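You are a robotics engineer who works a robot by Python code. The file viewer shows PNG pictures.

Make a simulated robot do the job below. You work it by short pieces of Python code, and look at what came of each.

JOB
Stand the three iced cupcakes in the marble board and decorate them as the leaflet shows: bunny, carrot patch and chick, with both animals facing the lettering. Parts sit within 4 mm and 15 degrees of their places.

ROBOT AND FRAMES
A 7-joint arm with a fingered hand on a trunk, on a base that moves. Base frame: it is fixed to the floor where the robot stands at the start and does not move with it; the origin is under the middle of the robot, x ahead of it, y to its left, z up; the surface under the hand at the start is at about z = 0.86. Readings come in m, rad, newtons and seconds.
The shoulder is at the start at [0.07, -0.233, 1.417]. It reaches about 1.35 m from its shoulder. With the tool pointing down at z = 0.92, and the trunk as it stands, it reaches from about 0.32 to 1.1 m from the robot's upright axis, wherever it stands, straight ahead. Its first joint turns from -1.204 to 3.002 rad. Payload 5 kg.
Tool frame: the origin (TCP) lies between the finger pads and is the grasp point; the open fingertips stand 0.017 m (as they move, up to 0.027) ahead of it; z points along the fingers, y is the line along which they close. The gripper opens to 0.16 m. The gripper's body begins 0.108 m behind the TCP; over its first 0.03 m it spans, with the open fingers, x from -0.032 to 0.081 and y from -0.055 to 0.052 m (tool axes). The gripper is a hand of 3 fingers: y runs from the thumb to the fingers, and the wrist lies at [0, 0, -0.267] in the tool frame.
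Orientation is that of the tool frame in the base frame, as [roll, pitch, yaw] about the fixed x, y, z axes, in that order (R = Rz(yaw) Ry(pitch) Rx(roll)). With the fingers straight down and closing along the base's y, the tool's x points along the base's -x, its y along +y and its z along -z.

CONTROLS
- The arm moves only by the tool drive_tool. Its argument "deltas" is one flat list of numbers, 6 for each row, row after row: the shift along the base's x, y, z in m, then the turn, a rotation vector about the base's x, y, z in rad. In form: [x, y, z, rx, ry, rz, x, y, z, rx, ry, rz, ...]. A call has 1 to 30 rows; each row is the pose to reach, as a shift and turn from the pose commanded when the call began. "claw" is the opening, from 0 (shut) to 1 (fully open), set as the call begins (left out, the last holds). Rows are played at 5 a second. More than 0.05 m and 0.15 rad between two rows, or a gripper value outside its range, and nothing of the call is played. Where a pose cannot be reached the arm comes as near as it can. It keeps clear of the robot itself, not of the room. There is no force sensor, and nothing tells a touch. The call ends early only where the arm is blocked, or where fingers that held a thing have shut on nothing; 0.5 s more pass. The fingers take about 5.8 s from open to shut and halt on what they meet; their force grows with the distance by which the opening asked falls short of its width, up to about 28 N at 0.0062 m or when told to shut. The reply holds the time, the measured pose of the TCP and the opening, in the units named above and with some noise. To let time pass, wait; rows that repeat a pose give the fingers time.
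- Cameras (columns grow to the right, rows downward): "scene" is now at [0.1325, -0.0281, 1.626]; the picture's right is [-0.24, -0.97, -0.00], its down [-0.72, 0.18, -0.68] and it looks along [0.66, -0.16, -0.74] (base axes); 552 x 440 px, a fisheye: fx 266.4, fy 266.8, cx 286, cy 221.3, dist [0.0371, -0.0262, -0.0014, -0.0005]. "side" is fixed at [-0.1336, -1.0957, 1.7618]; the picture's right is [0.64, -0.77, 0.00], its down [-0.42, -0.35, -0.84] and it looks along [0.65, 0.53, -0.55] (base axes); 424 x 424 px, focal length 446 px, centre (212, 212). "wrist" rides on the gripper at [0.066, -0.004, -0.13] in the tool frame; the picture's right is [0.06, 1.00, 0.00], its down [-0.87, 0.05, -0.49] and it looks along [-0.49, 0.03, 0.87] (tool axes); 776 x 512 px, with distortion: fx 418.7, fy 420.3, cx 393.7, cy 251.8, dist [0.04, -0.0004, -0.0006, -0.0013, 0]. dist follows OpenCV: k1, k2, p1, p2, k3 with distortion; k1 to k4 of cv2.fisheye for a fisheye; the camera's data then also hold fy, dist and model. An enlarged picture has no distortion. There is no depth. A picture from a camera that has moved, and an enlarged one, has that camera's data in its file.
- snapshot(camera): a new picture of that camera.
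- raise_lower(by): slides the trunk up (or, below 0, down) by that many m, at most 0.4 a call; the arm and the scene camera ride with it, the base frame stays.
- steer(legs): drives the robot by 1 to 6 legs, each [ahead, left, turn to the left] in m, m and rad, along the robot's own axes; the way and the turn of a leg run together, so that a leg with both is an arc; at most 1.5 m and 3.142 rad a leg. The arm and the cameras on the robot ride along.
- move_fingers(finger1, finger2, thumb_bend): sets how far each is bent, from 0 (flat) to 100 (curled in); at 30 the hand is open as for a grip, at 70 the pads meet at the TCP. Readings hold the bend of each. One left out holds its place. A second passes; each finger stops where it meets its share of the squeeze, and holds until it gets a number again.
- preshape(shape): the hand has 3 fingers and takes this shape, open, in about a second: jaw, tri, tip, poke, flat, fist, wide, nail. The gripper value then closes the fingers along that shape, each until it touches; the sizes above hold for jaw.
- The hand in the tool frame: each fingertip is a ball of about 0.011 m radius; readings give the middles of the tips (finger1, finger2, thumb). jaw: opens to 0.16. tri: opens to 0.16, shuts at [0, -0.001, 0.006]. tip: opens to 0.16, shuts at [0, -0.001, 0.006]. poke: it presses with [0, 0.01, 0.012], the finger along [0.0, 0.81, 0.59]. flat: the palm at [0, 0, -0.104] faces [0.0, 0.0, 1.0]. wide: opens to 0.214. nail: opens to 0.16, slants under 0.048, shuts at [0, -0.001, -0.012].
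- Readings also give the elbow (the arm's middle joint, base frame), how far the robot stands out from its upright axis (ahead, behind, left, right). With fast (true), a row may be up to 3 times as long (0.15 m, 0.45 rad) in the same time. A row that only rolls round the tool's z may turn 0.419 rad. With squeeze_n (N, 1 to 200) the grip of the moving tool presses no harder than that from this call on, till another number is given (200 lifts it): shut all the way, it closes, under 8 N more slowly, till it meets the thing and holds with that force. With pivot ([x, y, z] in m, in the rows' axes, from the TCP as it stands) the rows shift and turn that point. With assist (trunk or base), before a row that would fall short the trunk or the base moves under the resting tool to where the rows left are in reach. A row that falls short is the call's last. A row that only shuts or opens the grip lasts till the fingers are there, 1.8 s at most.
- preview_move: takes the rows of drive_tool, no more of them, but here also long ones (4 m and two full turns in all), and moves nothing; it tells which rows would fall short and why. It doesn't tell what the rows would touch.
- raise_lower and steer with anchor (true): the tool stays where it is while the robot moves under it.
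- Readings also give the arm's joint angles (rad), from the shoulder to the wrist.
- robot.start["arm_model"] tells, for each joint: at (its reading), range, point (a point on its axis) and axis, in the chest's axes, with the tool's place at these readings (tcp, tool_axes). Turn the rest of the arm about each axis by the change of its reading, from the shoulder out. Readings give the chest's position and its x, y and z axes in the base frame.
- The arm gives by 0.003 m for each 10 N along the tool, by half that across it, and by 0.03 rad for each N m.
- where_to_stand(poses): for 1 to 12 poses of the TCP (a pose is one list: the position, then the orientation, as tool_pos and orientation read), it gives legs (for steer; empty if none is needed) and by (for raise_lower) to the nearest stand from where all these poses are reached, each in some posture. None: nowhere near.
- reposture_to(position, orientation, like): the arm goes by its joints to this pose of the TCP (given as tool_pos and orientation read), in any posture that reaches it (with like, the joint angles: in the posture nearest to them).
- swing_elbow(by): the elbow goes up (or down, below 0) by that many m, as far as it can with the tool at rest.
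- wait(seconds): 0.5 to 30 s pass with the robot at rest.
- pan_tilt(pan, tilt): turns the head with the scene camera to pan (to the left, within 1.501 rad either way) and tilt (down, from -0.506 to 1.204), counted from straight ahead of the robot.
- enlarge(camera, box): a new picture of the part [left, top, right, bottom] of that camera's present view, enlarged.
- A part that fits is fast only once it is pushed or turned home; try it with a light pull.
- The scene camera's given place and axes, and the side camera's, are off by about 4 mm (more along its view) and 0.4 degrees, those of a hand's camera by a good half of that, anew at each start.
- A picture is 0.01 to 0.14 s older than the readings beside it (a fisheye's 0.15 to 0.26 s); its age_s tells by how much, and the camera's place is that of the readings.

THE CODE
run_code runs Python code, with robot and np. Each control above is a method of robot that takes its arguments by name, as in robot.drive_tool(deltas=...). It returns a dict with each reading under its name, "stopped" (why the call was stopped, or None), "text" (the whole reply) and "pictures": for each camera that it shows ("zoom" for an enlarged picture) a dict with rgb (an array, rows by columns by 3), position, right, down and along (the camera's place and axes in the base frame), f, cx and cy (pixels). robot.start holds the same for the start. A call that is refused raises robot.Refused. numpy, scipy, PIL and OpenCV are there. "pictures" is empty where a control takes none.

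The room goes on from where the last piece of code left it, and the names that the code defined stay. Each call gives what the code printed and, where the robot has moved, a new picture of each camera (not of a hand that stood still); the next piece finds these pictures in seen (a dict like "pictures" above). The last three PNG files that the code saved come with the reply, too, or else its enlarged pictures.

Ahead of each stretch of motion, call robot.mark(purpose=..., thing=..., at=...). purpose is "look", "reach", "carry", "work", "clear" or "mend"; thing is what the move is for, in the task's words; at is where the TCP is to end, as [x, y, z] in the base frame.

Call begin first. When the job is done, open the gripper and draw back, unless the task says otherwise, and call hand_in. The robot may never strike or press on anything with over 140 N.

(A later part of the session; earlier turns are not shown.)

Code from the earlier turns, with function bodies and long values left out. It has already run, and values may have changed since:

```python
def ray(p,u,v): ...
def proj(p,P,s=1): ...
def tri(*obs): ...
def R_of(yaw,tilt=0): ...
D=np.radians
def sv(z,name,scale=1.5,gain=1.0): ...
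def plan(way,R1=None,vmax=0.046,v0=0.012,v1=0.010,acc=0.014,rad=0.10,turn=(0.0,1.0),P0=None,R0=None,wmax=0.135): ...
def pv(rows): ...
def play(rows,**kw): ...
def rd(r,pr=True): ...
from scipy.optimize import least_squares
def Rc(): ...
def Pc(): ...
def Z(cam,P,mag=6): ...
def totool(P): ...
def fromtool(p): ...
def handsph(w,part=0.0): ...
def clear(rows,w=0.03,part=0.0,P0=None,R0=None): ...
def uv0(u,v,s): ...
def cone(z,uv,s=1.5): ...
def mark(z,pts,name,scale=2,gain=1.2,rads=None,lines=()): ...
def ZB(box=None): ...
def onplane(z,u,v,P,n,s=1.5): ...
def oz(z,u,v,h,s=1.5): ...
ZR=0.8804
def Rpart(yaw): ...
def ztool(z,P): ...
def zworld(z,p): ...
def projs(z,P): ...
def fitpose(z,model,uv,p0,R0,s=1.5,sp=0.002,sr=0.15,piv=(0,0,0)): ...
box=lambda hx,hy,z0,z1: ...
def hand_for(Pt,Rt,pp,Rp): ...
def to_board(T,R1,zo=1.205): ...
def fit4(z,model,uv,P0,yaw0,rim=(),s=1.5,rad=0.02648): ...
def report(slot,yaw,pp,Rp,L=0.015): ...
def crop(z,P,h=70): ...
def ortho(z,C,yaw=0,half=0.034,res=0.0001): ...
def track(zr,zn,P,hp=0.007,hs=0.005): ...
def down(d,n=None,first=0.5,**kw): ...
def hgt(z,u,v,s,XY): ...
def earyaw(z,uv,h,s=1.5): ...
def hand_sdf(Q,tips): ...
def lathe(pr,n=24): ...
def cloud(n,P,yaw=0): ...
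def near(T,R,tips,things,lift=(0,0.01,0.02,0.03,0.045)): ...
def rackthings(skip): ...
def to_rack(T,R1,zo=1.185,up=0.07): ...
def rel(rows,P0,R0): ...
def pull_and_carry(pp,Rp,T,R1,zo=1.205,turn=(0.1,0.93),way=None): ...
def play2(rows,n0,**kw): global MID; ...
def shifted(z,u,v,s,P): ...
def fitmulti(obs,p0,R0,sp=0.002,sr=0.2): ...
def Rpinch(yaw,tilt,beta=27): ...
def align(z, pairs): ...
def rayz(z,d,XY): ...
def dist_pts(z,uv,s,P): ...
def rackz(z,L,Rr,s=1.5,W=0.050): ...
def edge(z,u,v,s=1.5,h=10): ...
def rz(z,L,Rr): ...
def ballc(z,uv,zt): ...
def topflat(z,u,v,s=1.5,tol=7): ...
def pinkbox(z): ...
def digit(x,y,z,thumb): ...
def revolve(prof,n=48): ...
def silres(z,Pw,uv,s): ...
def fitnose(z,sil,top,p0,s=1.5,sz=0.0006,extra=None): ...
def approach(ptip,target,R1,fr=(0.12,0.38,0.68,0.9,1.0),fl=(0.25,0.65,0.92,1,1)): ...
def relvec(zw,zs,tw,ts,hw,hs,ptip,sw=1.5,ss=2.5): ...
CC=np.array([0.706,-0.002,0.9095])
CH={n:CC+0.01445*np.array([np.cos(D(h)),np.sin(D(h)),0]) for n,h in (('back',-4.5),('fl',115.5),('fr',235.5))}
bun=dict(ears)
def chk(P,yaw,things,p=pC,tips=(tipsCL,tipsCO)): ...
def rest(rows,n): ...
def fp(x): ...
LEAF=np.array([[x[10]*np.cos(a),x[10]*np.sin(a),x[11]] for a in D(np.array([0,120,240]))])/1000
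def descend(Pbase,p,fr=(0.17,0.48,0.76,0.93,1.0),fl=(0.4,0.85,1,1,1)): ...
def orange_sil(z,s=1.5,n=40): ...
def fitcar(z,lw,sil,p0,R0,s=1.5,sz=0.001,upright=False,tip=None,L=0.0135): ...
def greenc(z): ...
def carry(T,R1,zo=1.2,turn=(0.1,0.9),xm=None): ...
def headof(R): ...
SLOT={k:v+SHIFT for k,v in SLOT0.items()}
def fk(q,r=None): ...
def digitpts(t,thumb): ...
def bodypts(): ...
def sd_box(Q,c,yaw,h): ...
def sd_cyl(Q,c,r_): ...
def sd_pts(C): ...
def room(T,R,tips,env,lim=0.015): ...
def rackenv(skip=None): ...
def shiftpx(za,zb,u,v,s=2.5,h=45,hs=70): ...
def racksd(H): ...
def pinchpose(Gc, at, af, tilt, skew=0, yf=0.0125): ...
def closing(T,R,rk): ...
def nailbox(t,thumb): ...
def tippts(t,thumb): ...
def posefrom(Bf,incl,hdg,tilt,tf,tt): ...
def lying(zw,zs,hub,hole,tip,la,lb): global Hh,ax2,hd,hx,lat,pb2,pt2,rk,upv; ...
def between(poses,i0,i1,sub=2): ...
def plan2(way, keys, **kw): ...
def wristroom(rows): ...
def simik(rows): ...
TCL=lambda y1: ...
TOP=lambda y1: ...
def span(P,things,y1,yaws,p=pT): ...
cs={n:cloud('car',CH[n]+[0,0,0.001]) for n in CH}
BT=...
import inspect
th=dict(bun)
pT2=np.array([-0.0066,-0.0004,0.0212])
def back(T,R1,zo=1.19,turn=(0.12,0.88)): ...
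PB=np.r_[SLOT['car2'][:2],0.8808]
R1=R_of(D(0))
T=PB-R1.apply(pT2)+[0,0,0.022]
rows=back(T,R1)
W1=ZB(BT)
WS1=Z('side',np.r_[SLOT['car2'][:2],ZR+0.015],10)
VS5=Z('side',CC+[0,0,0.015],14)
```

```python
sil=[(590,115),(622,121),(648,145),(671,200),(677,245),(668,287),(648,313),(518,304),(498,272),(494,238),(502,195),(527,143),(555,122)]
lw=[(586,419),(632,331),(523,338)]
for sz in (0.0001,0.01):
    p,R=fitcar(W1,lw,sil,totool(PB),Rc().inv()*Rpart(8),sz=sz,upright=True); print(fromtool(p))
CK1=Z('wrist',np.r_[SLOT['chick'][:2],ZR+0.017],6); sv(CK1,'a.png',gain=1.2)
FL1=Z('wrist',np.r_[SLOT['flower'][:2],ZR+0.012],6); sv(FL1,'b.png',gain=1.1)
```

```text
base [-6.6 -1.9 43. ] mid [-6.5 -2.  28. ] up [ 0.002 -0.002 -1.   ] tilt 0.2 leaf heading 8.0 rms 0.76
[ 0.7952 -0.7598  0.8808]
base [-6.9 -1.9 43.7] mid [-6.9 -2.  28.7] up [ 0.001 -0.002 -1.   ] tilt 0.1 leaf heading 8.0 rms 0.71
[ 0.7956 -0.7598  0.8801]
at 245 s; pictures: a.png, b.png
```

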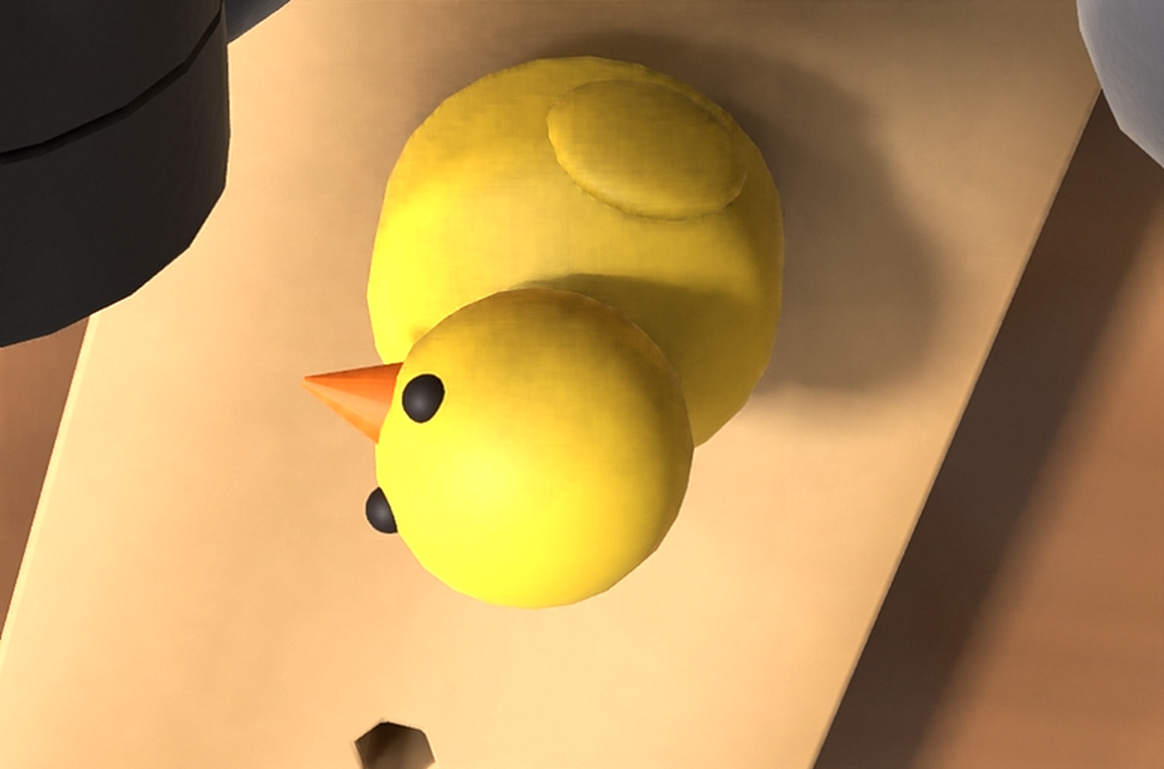

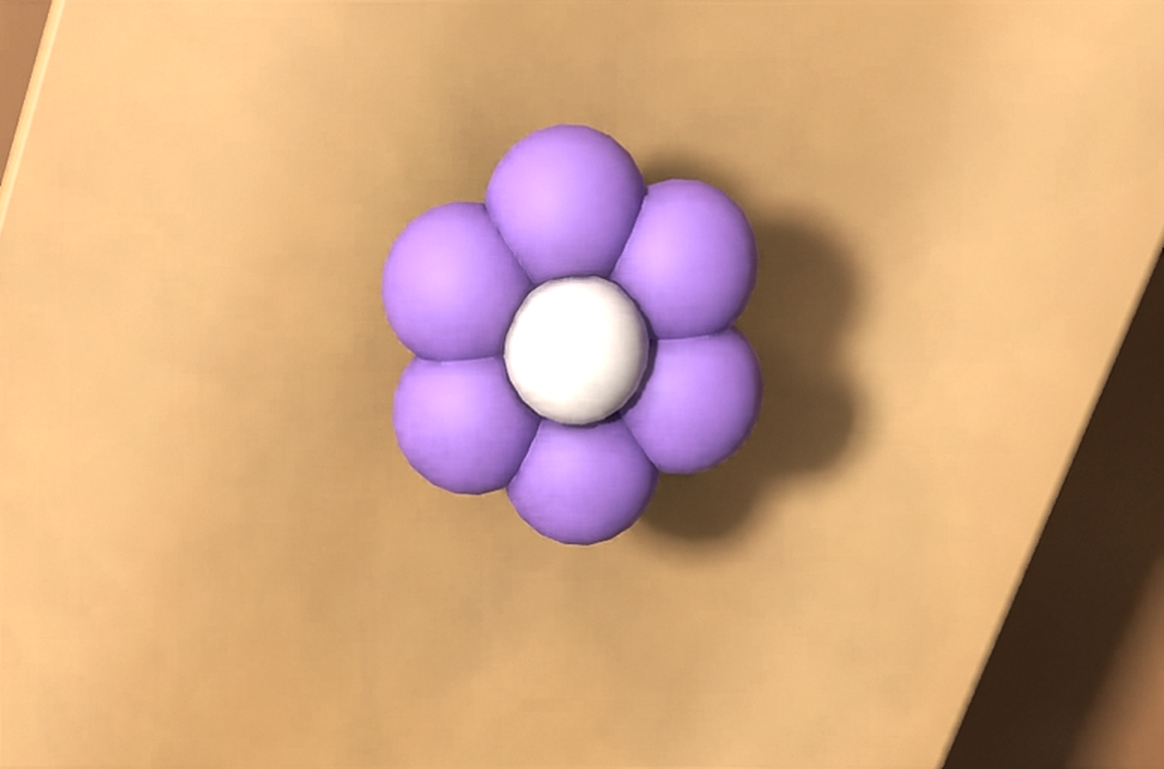

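```python
PB=np.array([0.7953,-0.7598,0.8806]); pT2=np.array([-0.0066,-0.0002,0.0212])
descend(PB,pT2)
W2=ZB(BT); sv(W2,'a.png'); WS2=Z('side',np.r_[SLOT['car2'][:2],ZR+0.015],10); sv(WS2,'b.png',2.5); print(Pc(),totool(PB))
CK2=Z('wrist',np.r_[SLOT['chick'][:2],ZR+0.017],6); FL2=Z('wrist',np.r_[SLOT['flower'][:2],ZR+0.012],6)
```

```text
descend [  0.0521  -1.7221 -21.9577]
stopped None t 246.7 pos [ 0.7918 -0.7592  0.9011] ori [-3.141  0.    -3.141] w 0.0609
   q [ 1.573  1.087 -2.145  1.695 -1.002 -0.073  0.375] elbow [ 0.4494 -0.8672  1.4954] base [0.25, -0.0921, -0.206] chest [0.2538, -0.1005, 1.5176]
   tips [[0.0151, 0.0503, 0.0071], [-0.0157, 0.0192, 0.0068], [0.0007, -0.0246, 0.0053]] bend [50.0, 65.0, 64.0]
[ 0.7913 -0.7602  0.9016] [-0.004   0.0004  0.021 ]
at 247 s; pictures: scene, wrist, side, a.png, b.png
```

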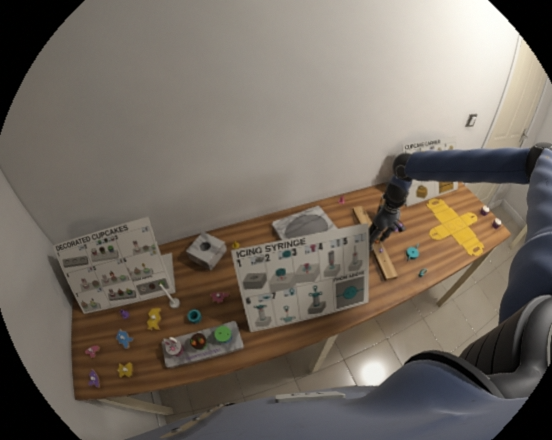

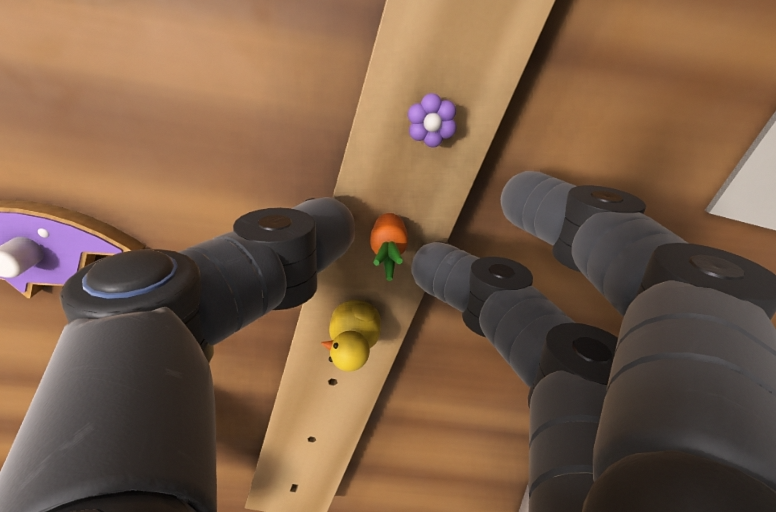

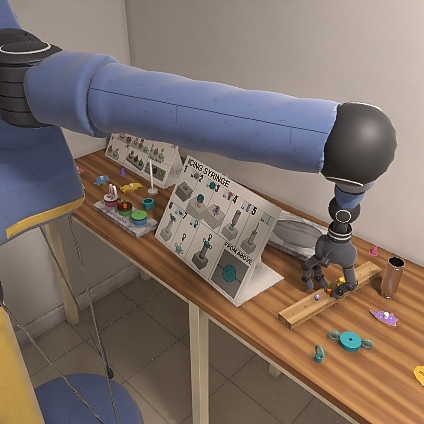

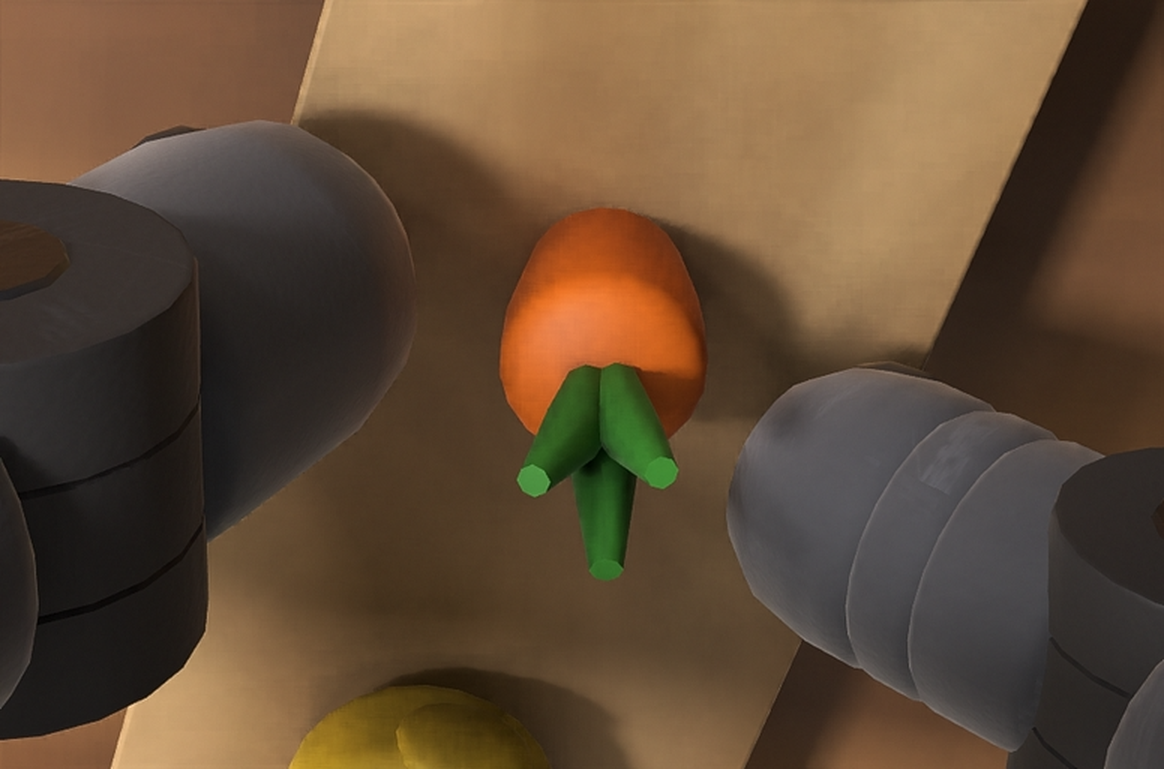

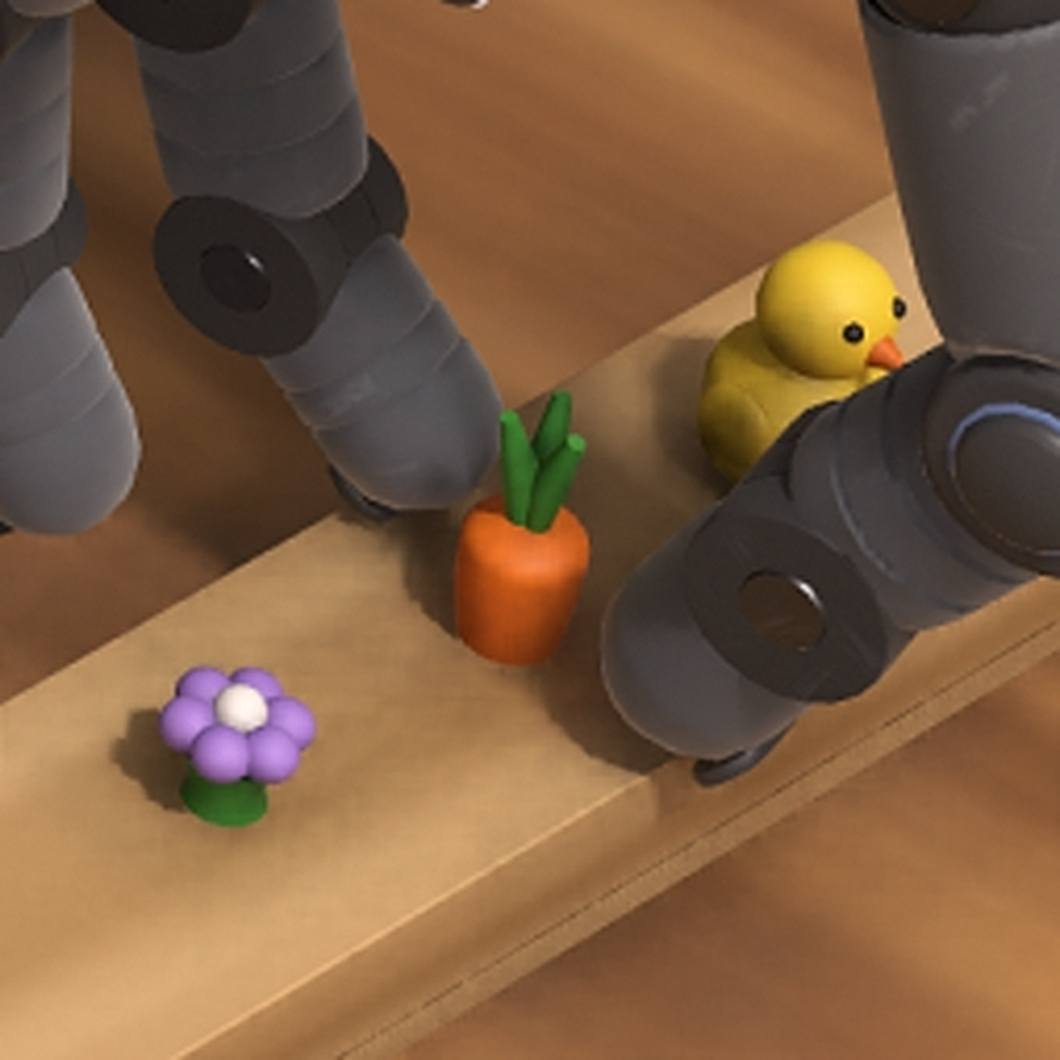

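```python
sil=[(607,208),(640,215),(670,241),(701,312),(707,362),(698,405),(675,437),(527,427),(504,393),(500,352),(510,300),(540,240),(570,215)]
lw=[(606,569),(661,472),(533,480)]
for sz in (0.0001,0.01):
    p,R=fitcar(W2,lw,sil,totool(PB),Rc().inv()*Rpart(8),sz=sz,upright=True); print(fromtool(p))
ls=[(562,396),(509,416),(576,442)]
zs=align(WS2,[(fromtool(p+R.apply(LEAF[i])),ray(WS2,ls[i][0]/2.5,ls[i][1]/2.5)[1]) for i in range(3)])
def balltri(zw,uw,zs,us,sw=1.5,ss=2.5):
    A=np.zeros((3,3));b=np.zeros(3);o=[]
    for z,u,s in ((zw,uw,sw),(zs,us,ss)):
        a,ang=cone(z,u,s); M=np.eye(3)-np.outer(a,a); A+=M; b+=M@np.array(z['position']); o.append((np.array(z['position']),ang,M))
    X=np.linalg.solve(A,b); return X,[round(1000*np.sin(g)*np.linalg.norm(X-c),2) for c,g,_ in o],np.linalg.norm(o[0][2]@(X-o[0][0]))*1000
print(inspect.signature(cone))
X,r_,e=balltri(W2,[(290,123),(345,153),(392,208),(415,280),(409,345),(380,400)],zs,[(612,612),(601,660),(615,710),(650,742),(700,757)]); print('thumb',totool(X)*1000,r_,e,X)
X,r_,e=balltri(W2,[(850,369),(795,385),(752,425),(729,480),(730,545),(756,597)],zs,[(497,400),(500,450),(478,490),(430,509),(385,502),(350,478)]); print('f2',totool(X)*1000,r_,e,X)
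NZ=Z('side',fromtool([-0.006,-0.003,0.018]),20); sv(NZ,'a.png',2.5,1.4)
```

```text
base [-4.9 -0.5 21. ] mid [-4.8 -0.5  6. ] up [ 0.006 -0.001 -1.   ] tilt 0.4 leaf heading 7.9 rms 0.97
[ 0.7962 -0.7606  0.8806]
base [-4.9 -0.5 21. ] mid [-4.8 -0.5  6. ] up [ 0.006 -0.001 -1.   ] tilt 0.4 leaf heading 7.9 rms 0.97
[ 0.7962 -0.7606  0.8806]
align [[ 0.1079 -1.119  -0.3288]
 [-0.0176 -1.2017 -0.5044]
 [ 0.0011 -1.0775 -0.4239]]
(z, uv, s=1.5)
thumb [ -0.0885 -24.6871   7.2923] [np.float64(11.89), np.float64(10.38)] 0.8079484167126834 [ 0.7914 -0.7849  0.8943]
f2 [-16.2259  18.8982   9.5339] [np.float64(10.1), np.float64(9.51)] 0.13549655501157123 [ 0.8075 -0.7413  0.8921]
at 247 s; pictures: a.png
```

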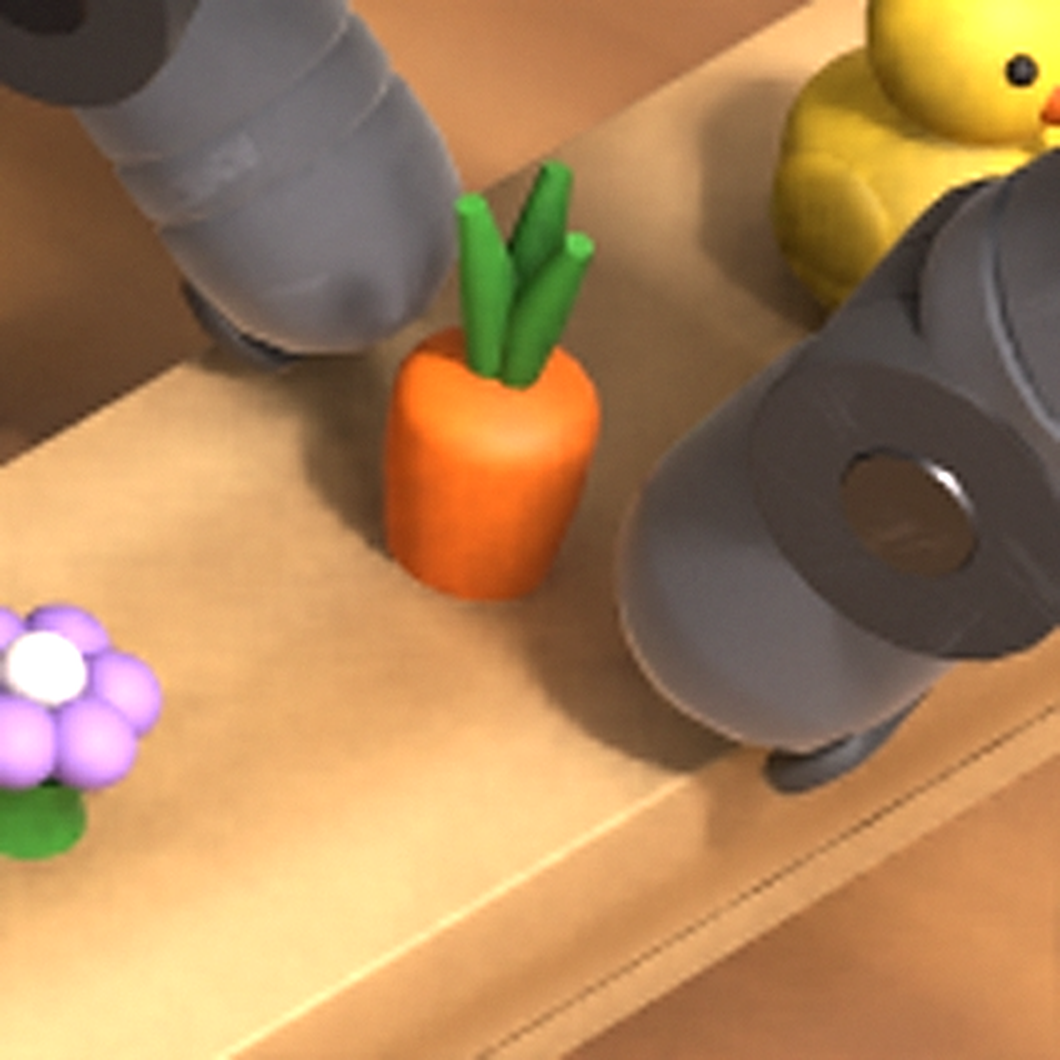

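```python
ln=[(554,168),(470,203),(579,243)]
zn=align(NZ,[(fromtool(p+R.apply(LEAF[i])),ray(NZ,ln[i][0]/2.5,ln[i][1]/2.5)[1]) for i in range(3)])
for w in [(200,128),(185,127),(170,130)]:
    X,e=tri((W2,*w,1.5),(zn,772,778,2.5)); print(X,totool(X)*1000,e*1000)
# rack edge height
def lineplane(z,a,b,s):
    o,d1=ray(z,*uv0(*a,s)); _,d2=ray(z,*uv0(*b,s)); n=np.cross(d1,d2); return o,n/np.linalg.norm(n)
o,n=lineplane(zn,(735,752),(225,1058),2.5)
for w in [(327,0),(292,120)]: print('edge',onplane(W2,*w,o,n))
X,e=tri((W2,870,364,1.5),(zn,272,362,2.5)); print('f2 nail',X,totool(X)*1000,e*1000)
print(shiftpx(WS1,WS2,240,730,2.5,30,15))
```

```text
align [[ 0.0778 -1.4055 -0.4772]
 [ 0.0377 -1.3589 -0.5076]
 [-0.0607 -1.1734 -0.5297]]
[ 0.7845 -0.7893  0.8843] [  6.7504 -29.1113  17.3556] [0.0349 0.0349]
[ 0.7838 -0.7898  0.8853] [  7.4613 -29.6796  16.3351] [0.3257 0.3257]
[ 0.7834 -0.7904  0.8861] [  7.864 -30.217  15.519] [0.7723 0.7723]
edge [ 0.7762 -0.781   0.8801]
edge [ 0.7852 -0.7835  0.8802]
f2 nail [ 0.8009 -0.7415  0.8831] [-9.5911 18.6298 18.5189] [0.7715 0.7715]
[-0.0768  0.0026]
at 247 s; pictures: none, as the robot has not moved
```

```python
play([[-0.0020,-0.0003,0.0,0,0,0]])
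W3=ZB(BT); sv(W3,'a.png'); WS3=Z('side',np.r_[SLOT['car2'][:2],ZR+0.015],10); sv(WS3,'b.png',2.5); print(Pc(),totool([0.7962,-0.7606,0.8806]))
print(shiftpx(W2,W3,603,380,1.5,h=110,hs=40),shiftpx(WS2,WS3,780,610,2.5,30,20))
```

```text
stopped None t 247.4 pos [ 0.7897 -0.7576  0.9003] ori [-3.141  0.002 -3.141] w 0.0609
   q [ 1.573  1.093 -2.143  1.7   -1.002 -0.077  0.377] elbow [ 0.4469 -0.8675  1.4993] base [0.25, -0.0921, -0.206] chest [0.2537, -0.1005, 1.5176]
   tips [[0.0151, 0.0503, 0.0071], [-0.0156, 0.0193, 0.0054], [0.0007, -0.0246, 0.0053]] bend [50.0, 65.0, 64.0]
[ 0.7879 -0.7582  0.8999] [-0.0083 -0.0024  0.0193]
[-7.317  34.2337] [-12.3102  14.5107]
at 247 s; pictures: scene, wrist, side, a.png, b.png
```

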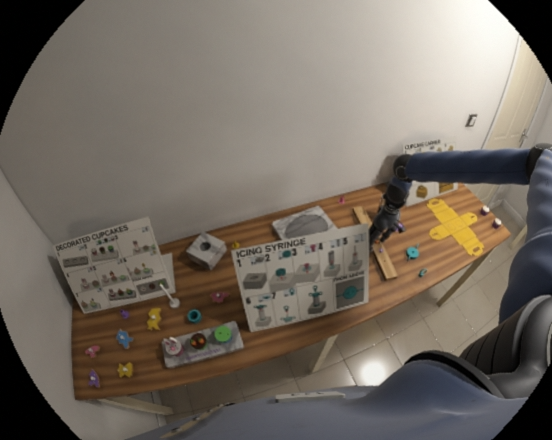

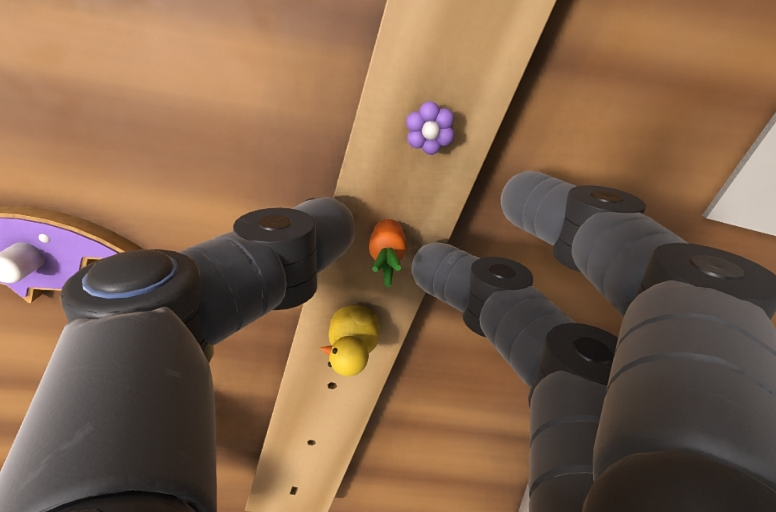

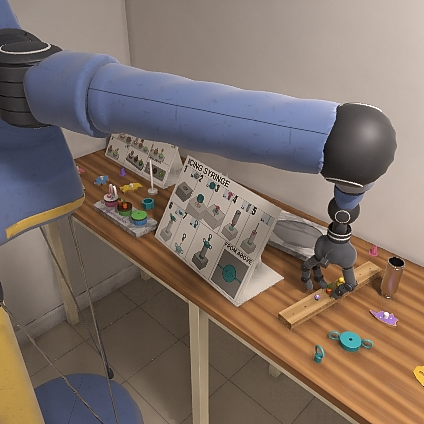

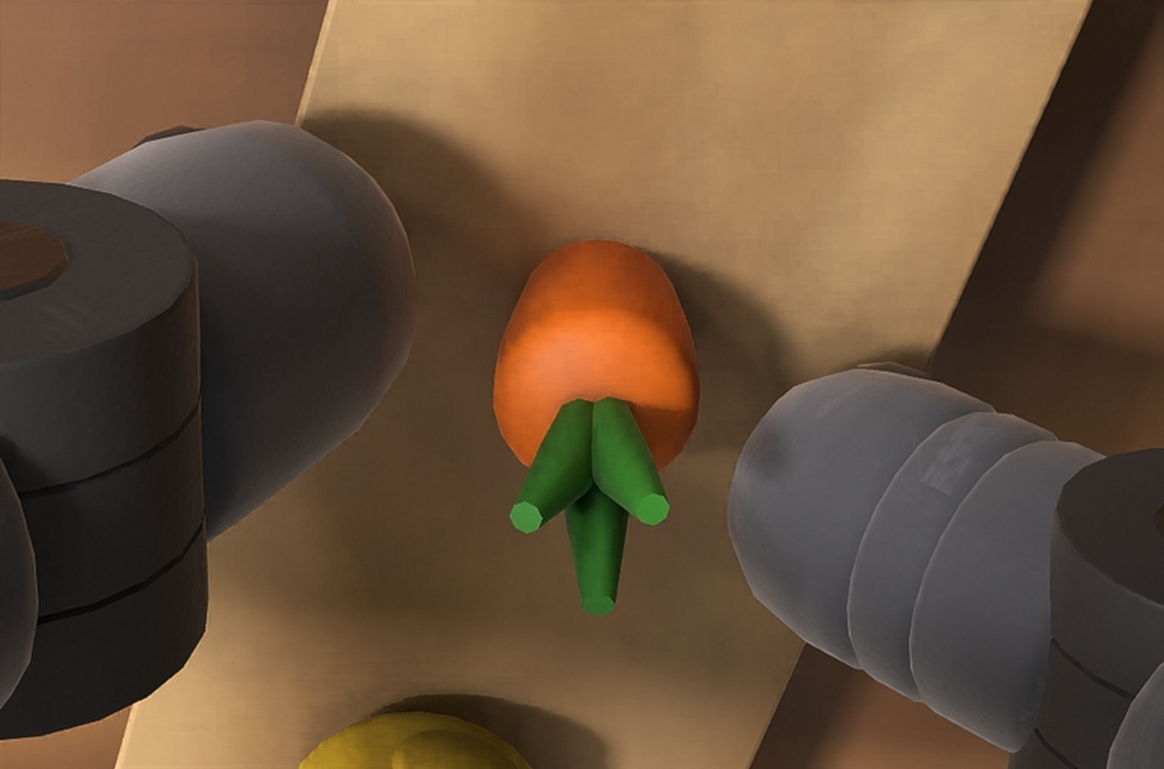

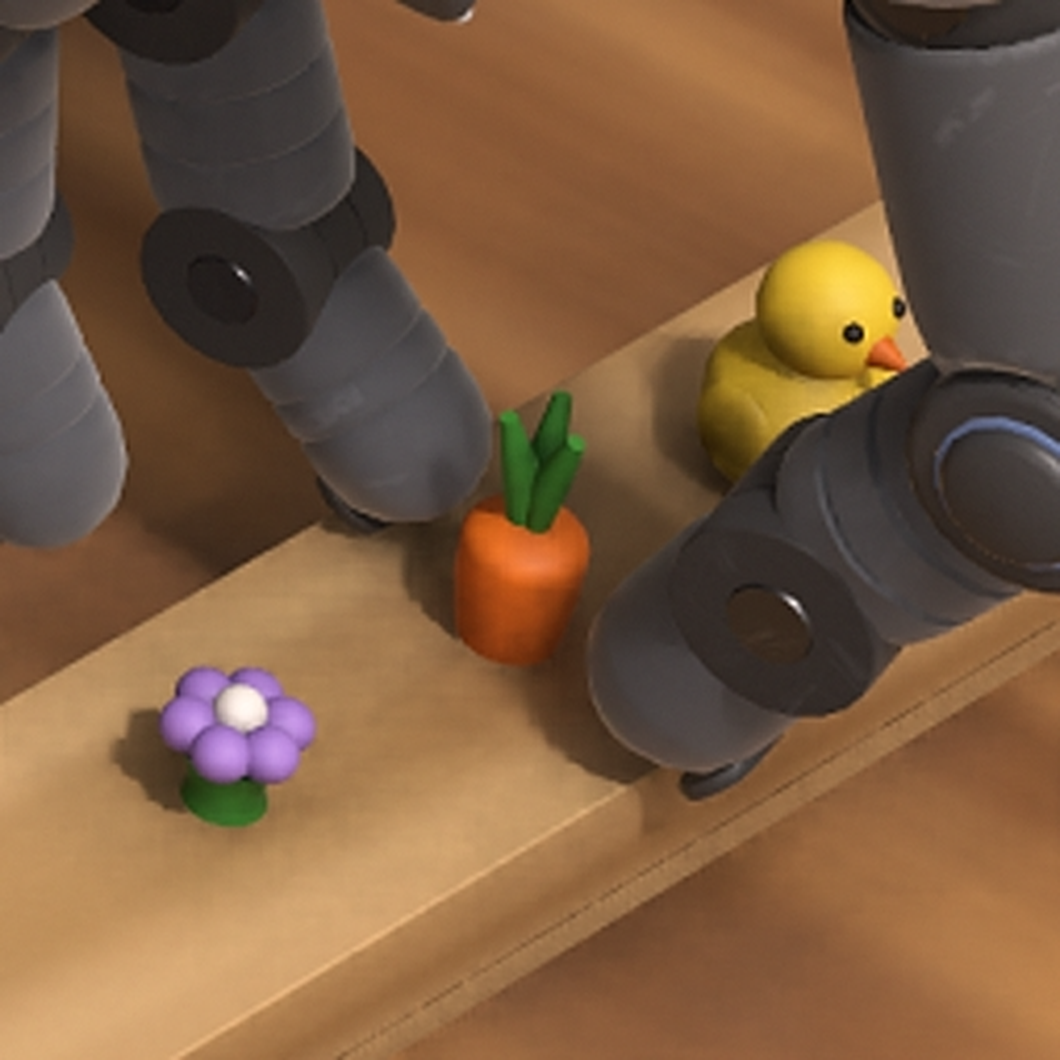

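```python
def trueshift(zw,Pw,dw,zs,Ps,ds,sw=1.5,ss=2.5):
    # hand shift d: a fixed point Pw moves by -d in the wrist view; a hand point Ps moves by +d in the side view
    f=lambda d:np.r_[(proj(zw,Pw-d)-proj(zw,Pw))*sw-dw,(proj(zs,Ps+d)-proj(zs,Ps))*ss-ds]
    o=least_squares(lambda x:f(x*1e-3),np.zeros(3),diff_step=None,jac='3-point'); return o.x,o.fun
print(trueshift(W2,np.array([0.7962,-0.7606,0.897]),np.array([-7.3,34.2]),WS2,zworld(W2,[0.014,-0.035,-0.015]),np.array([-12.3,14.5])))
print(shiftpx(WS2,WS3,235,278,2.5,25,20),shiftpx(WS2,WS3,80,440,2.5,25,7),shiftpx(WS2,WS3,420,450,2.5,25,20))
```

```text
(array([-2.2102,  0.3267, -0.7522]), array([ 0.4511, -0.3024, -0.8375,  0.1565]))
[-12.6284  12.4373] [-13.0028  12.8951] [-10.9479  12.561 ]
at 247 s; pictures: none, as the robot has not moved
```

```python
play([[0.0,-0.0003,0.0009,0,0,0]])
W4=ZB(BT); WS4=Z('side',np.r_[SLOT['car2'][:2],ZR+0.015],10)
a,b=shiftpx(W2,W4,603,380,1.5,h=110,hs=40),shiftpx(WS2,WS4,780,610,2.5,30,20)
d,_=trueshift(W2,np.array([0.7962,-0.7606,0.897]),a,WS2,zworld(W2,[0.014,-0.035,-0.015]),b); print(d,'carrot in tool',np.array([-4.9,-0.5,21.0])-Rc().inv().apply(d))
sv(W4,'a.png')
```

```text
stopped None t 248.0 pos [ 0.7898 -0.7607  0.9017] ori [-3.139  0.002 -3.141] w 0.0609
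   q [ 1.573  1.094 -2.143  1.7   -1.004 -0.077  0.375] elbow [ 0.4465 -0.8702  1.4982] base [0.25, -0.0921, -0.206] chest [0.2536, -0.1005, 1.5176]
   tips [[0.0151, 0.0503, 0.0071], [-0.0156, 0.0216, 0.0056], [0.0007, -0.0246, 0.0053]] bend [50.0, 65.0, 64.0]
[-2.6153 -0.5918  0.9278] carrot in tool [-7.5142  0.0934 21.9298]
at 248 s; pictures: scene, wrist, side, a.png
```

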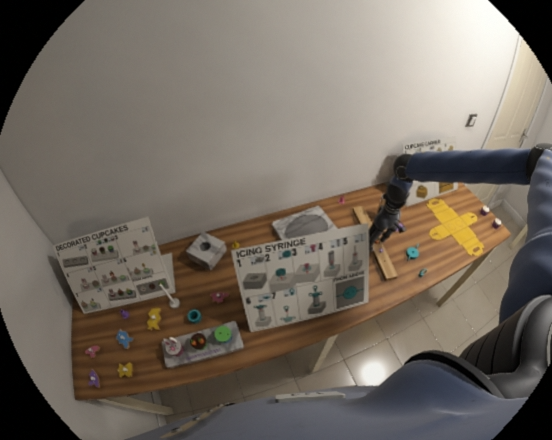

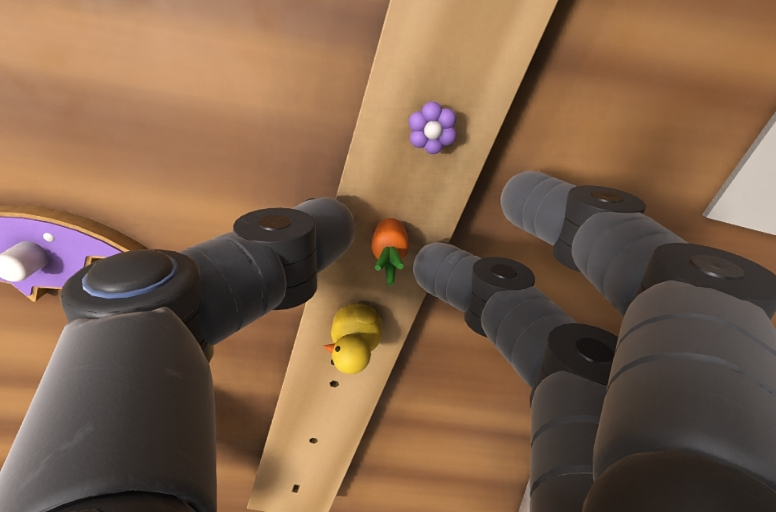

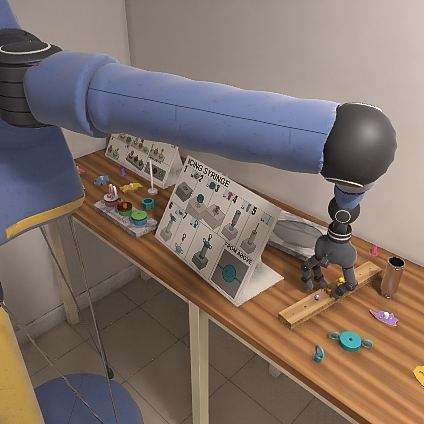

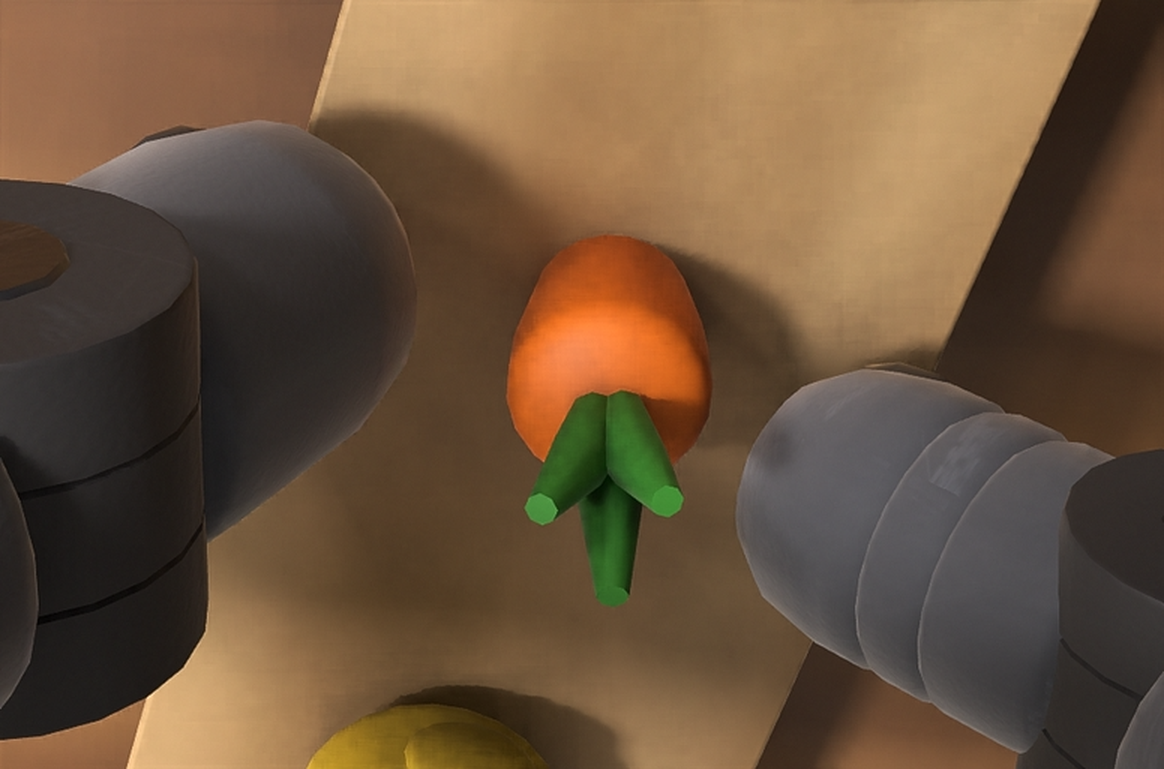

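```python
r=rd(robot.move_fingers(finger2=69,thumb_bend=68)); print(r['fingertips'],r['bend'])
W5=ZB(BT); sv(W5,'a.png'); WS5=Z('side',np.r_[SLOT['car2'][:2],ZR+0.015],10); sv(WS5,'b.png',2.5)
print('leaves',shiftpx(W4,W5,608,500,1.5,h=40,hs=50),'rack',shiftpx(WS4,WS5,240,730,2.5,30,15))
```

```text
stopped None t 249.3 pos [ 0.7894 -0.7602  0.9012] ori [-3.141  0.002 -3.141] w 0.0532
   q [ 1.573  1.094 -2.143  1.7   -1.002 -0.077  0.375] elbow [ 0.4476 -0.8686  1.4993] base [0.25, -0.0921, -0.206] chest [0.2537, -0.1004, 1.5176]
[[0.0151, 0.0503, 0.0071], [-0.0143, 0.0154, 0.0071], [0.0002, -0.0161, 0.0046]] [50.0, 67.0, 68.0]
leaves [-11.5534  11.4063] rack [-0.0532  0.0524]
at 249 s; pictures: scene, wrist, side, a.png, b.png
```

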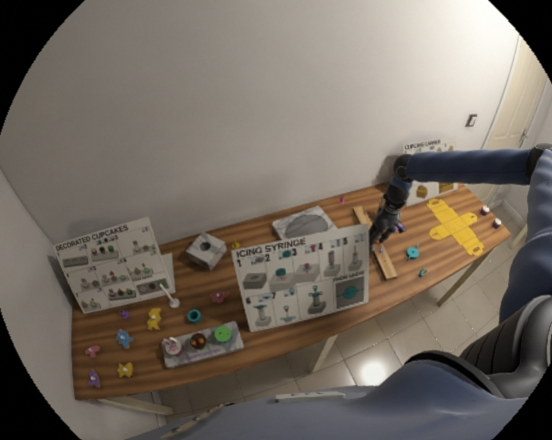

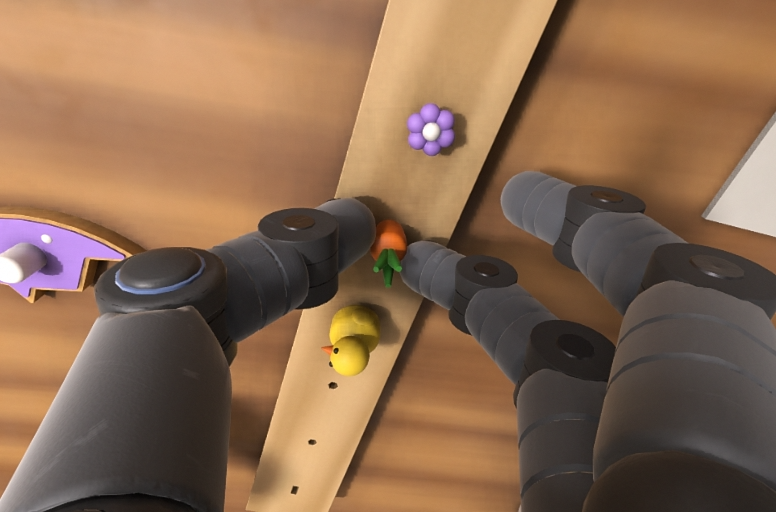

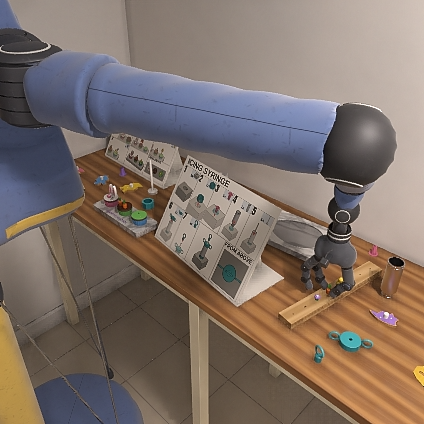

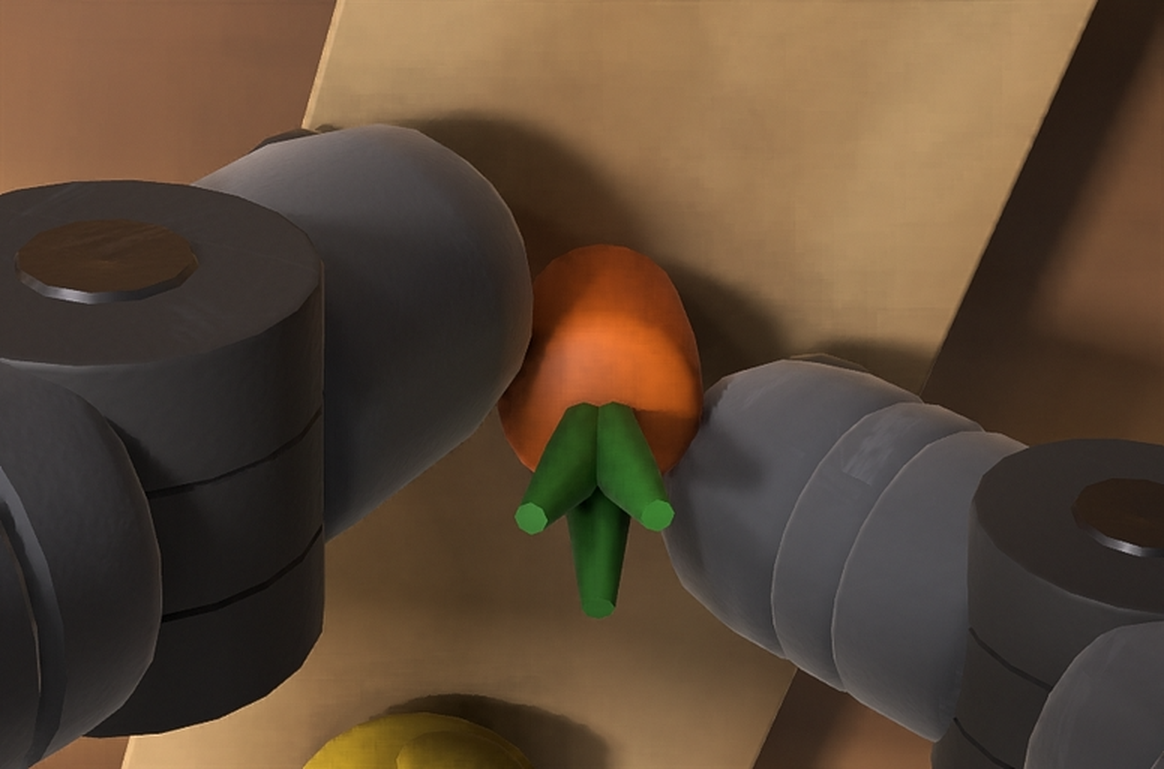

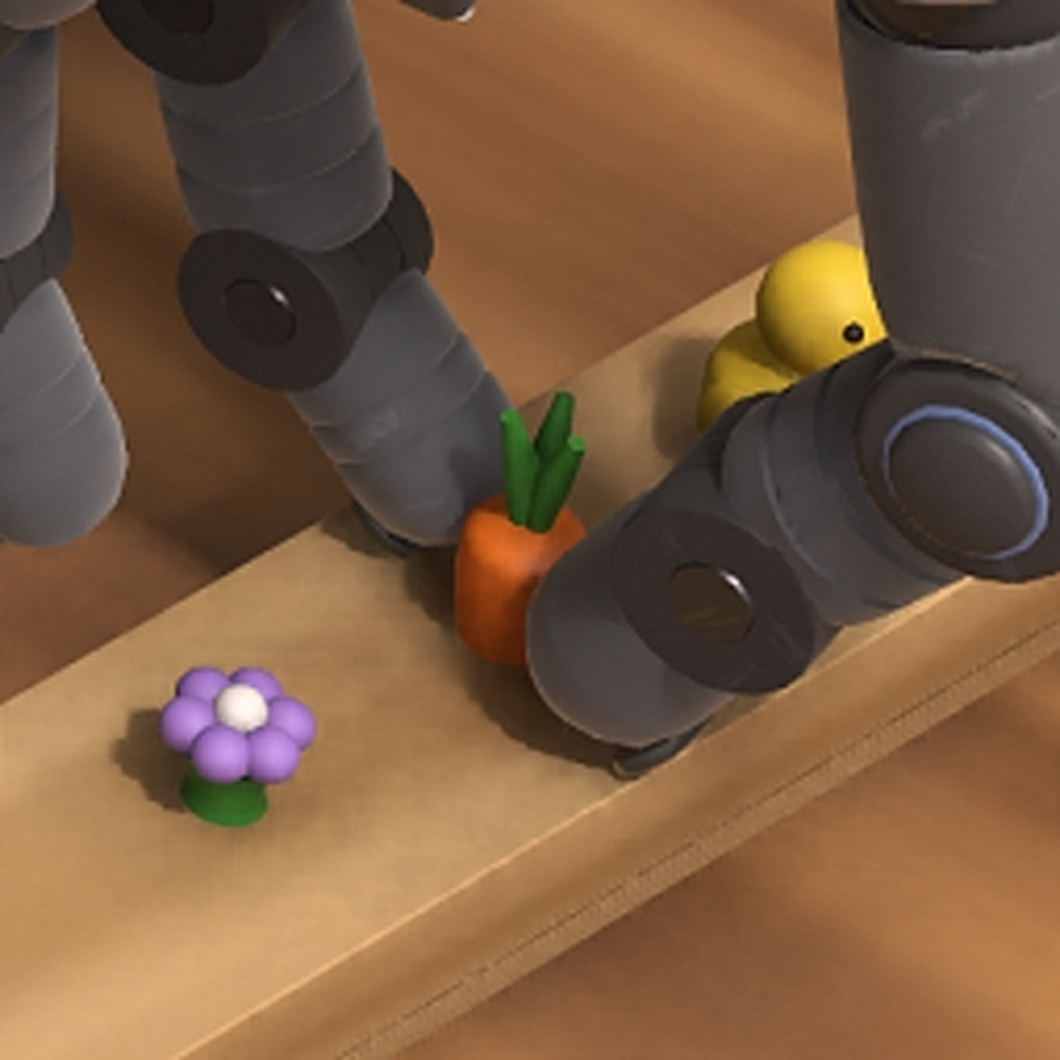

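```python
HBK=np.array([0.7196,-0.0038,0.9124])
robot.mark(purpose='carry',thing='carrot',at=list(map(float,HBK-R_of(D(20)).apply(pT2))))
play([[0,0,0.0004,0,0,0],[0,0,0.002,0,0,0],[0,0,0.006,0,0,0]])
W6=ZB(BT); sv(W6,'a.png'); WS6=Z('side',np.r_[SLOT['car2'][:2],ZR+0.015],10); sv(WS6,'b.png',2.5)
print('leaves',shiftpx(W5,W6,598,510,1.5,h=40,hs=50),'rack',shiftpx(WS4,WS6,240,730,2.5,30,15),Pc())
```

```text
stopped None t 250.4 pos [ 0.7884 -0.7593  0.9091] ori [-3.139  0.002 -3.141] w 0.0528
   q [ 1.581  1.1   -2.14   1.709 -1.014 -0.077  0.379] elbow [ 0.443  -0.8698  1.4998] base [0.25, -0.0921, -0.206] chest [0.2535, -0.1004, 1.5176]
   tips [[0.0151, 0.0503, 0.0071], [-0.0143, 0.0112, 0.0057], [0.0002, -0.0161, 0.0046]] bend [50.0, 70.0, 68.0]
leaves [-18.5816 -64.2315] rack [6.8629 5.6089] [ 0.7878 -0.7595  0.9088]
at 250 s; pictures: scene, wrist, side, a.png, b.png
```

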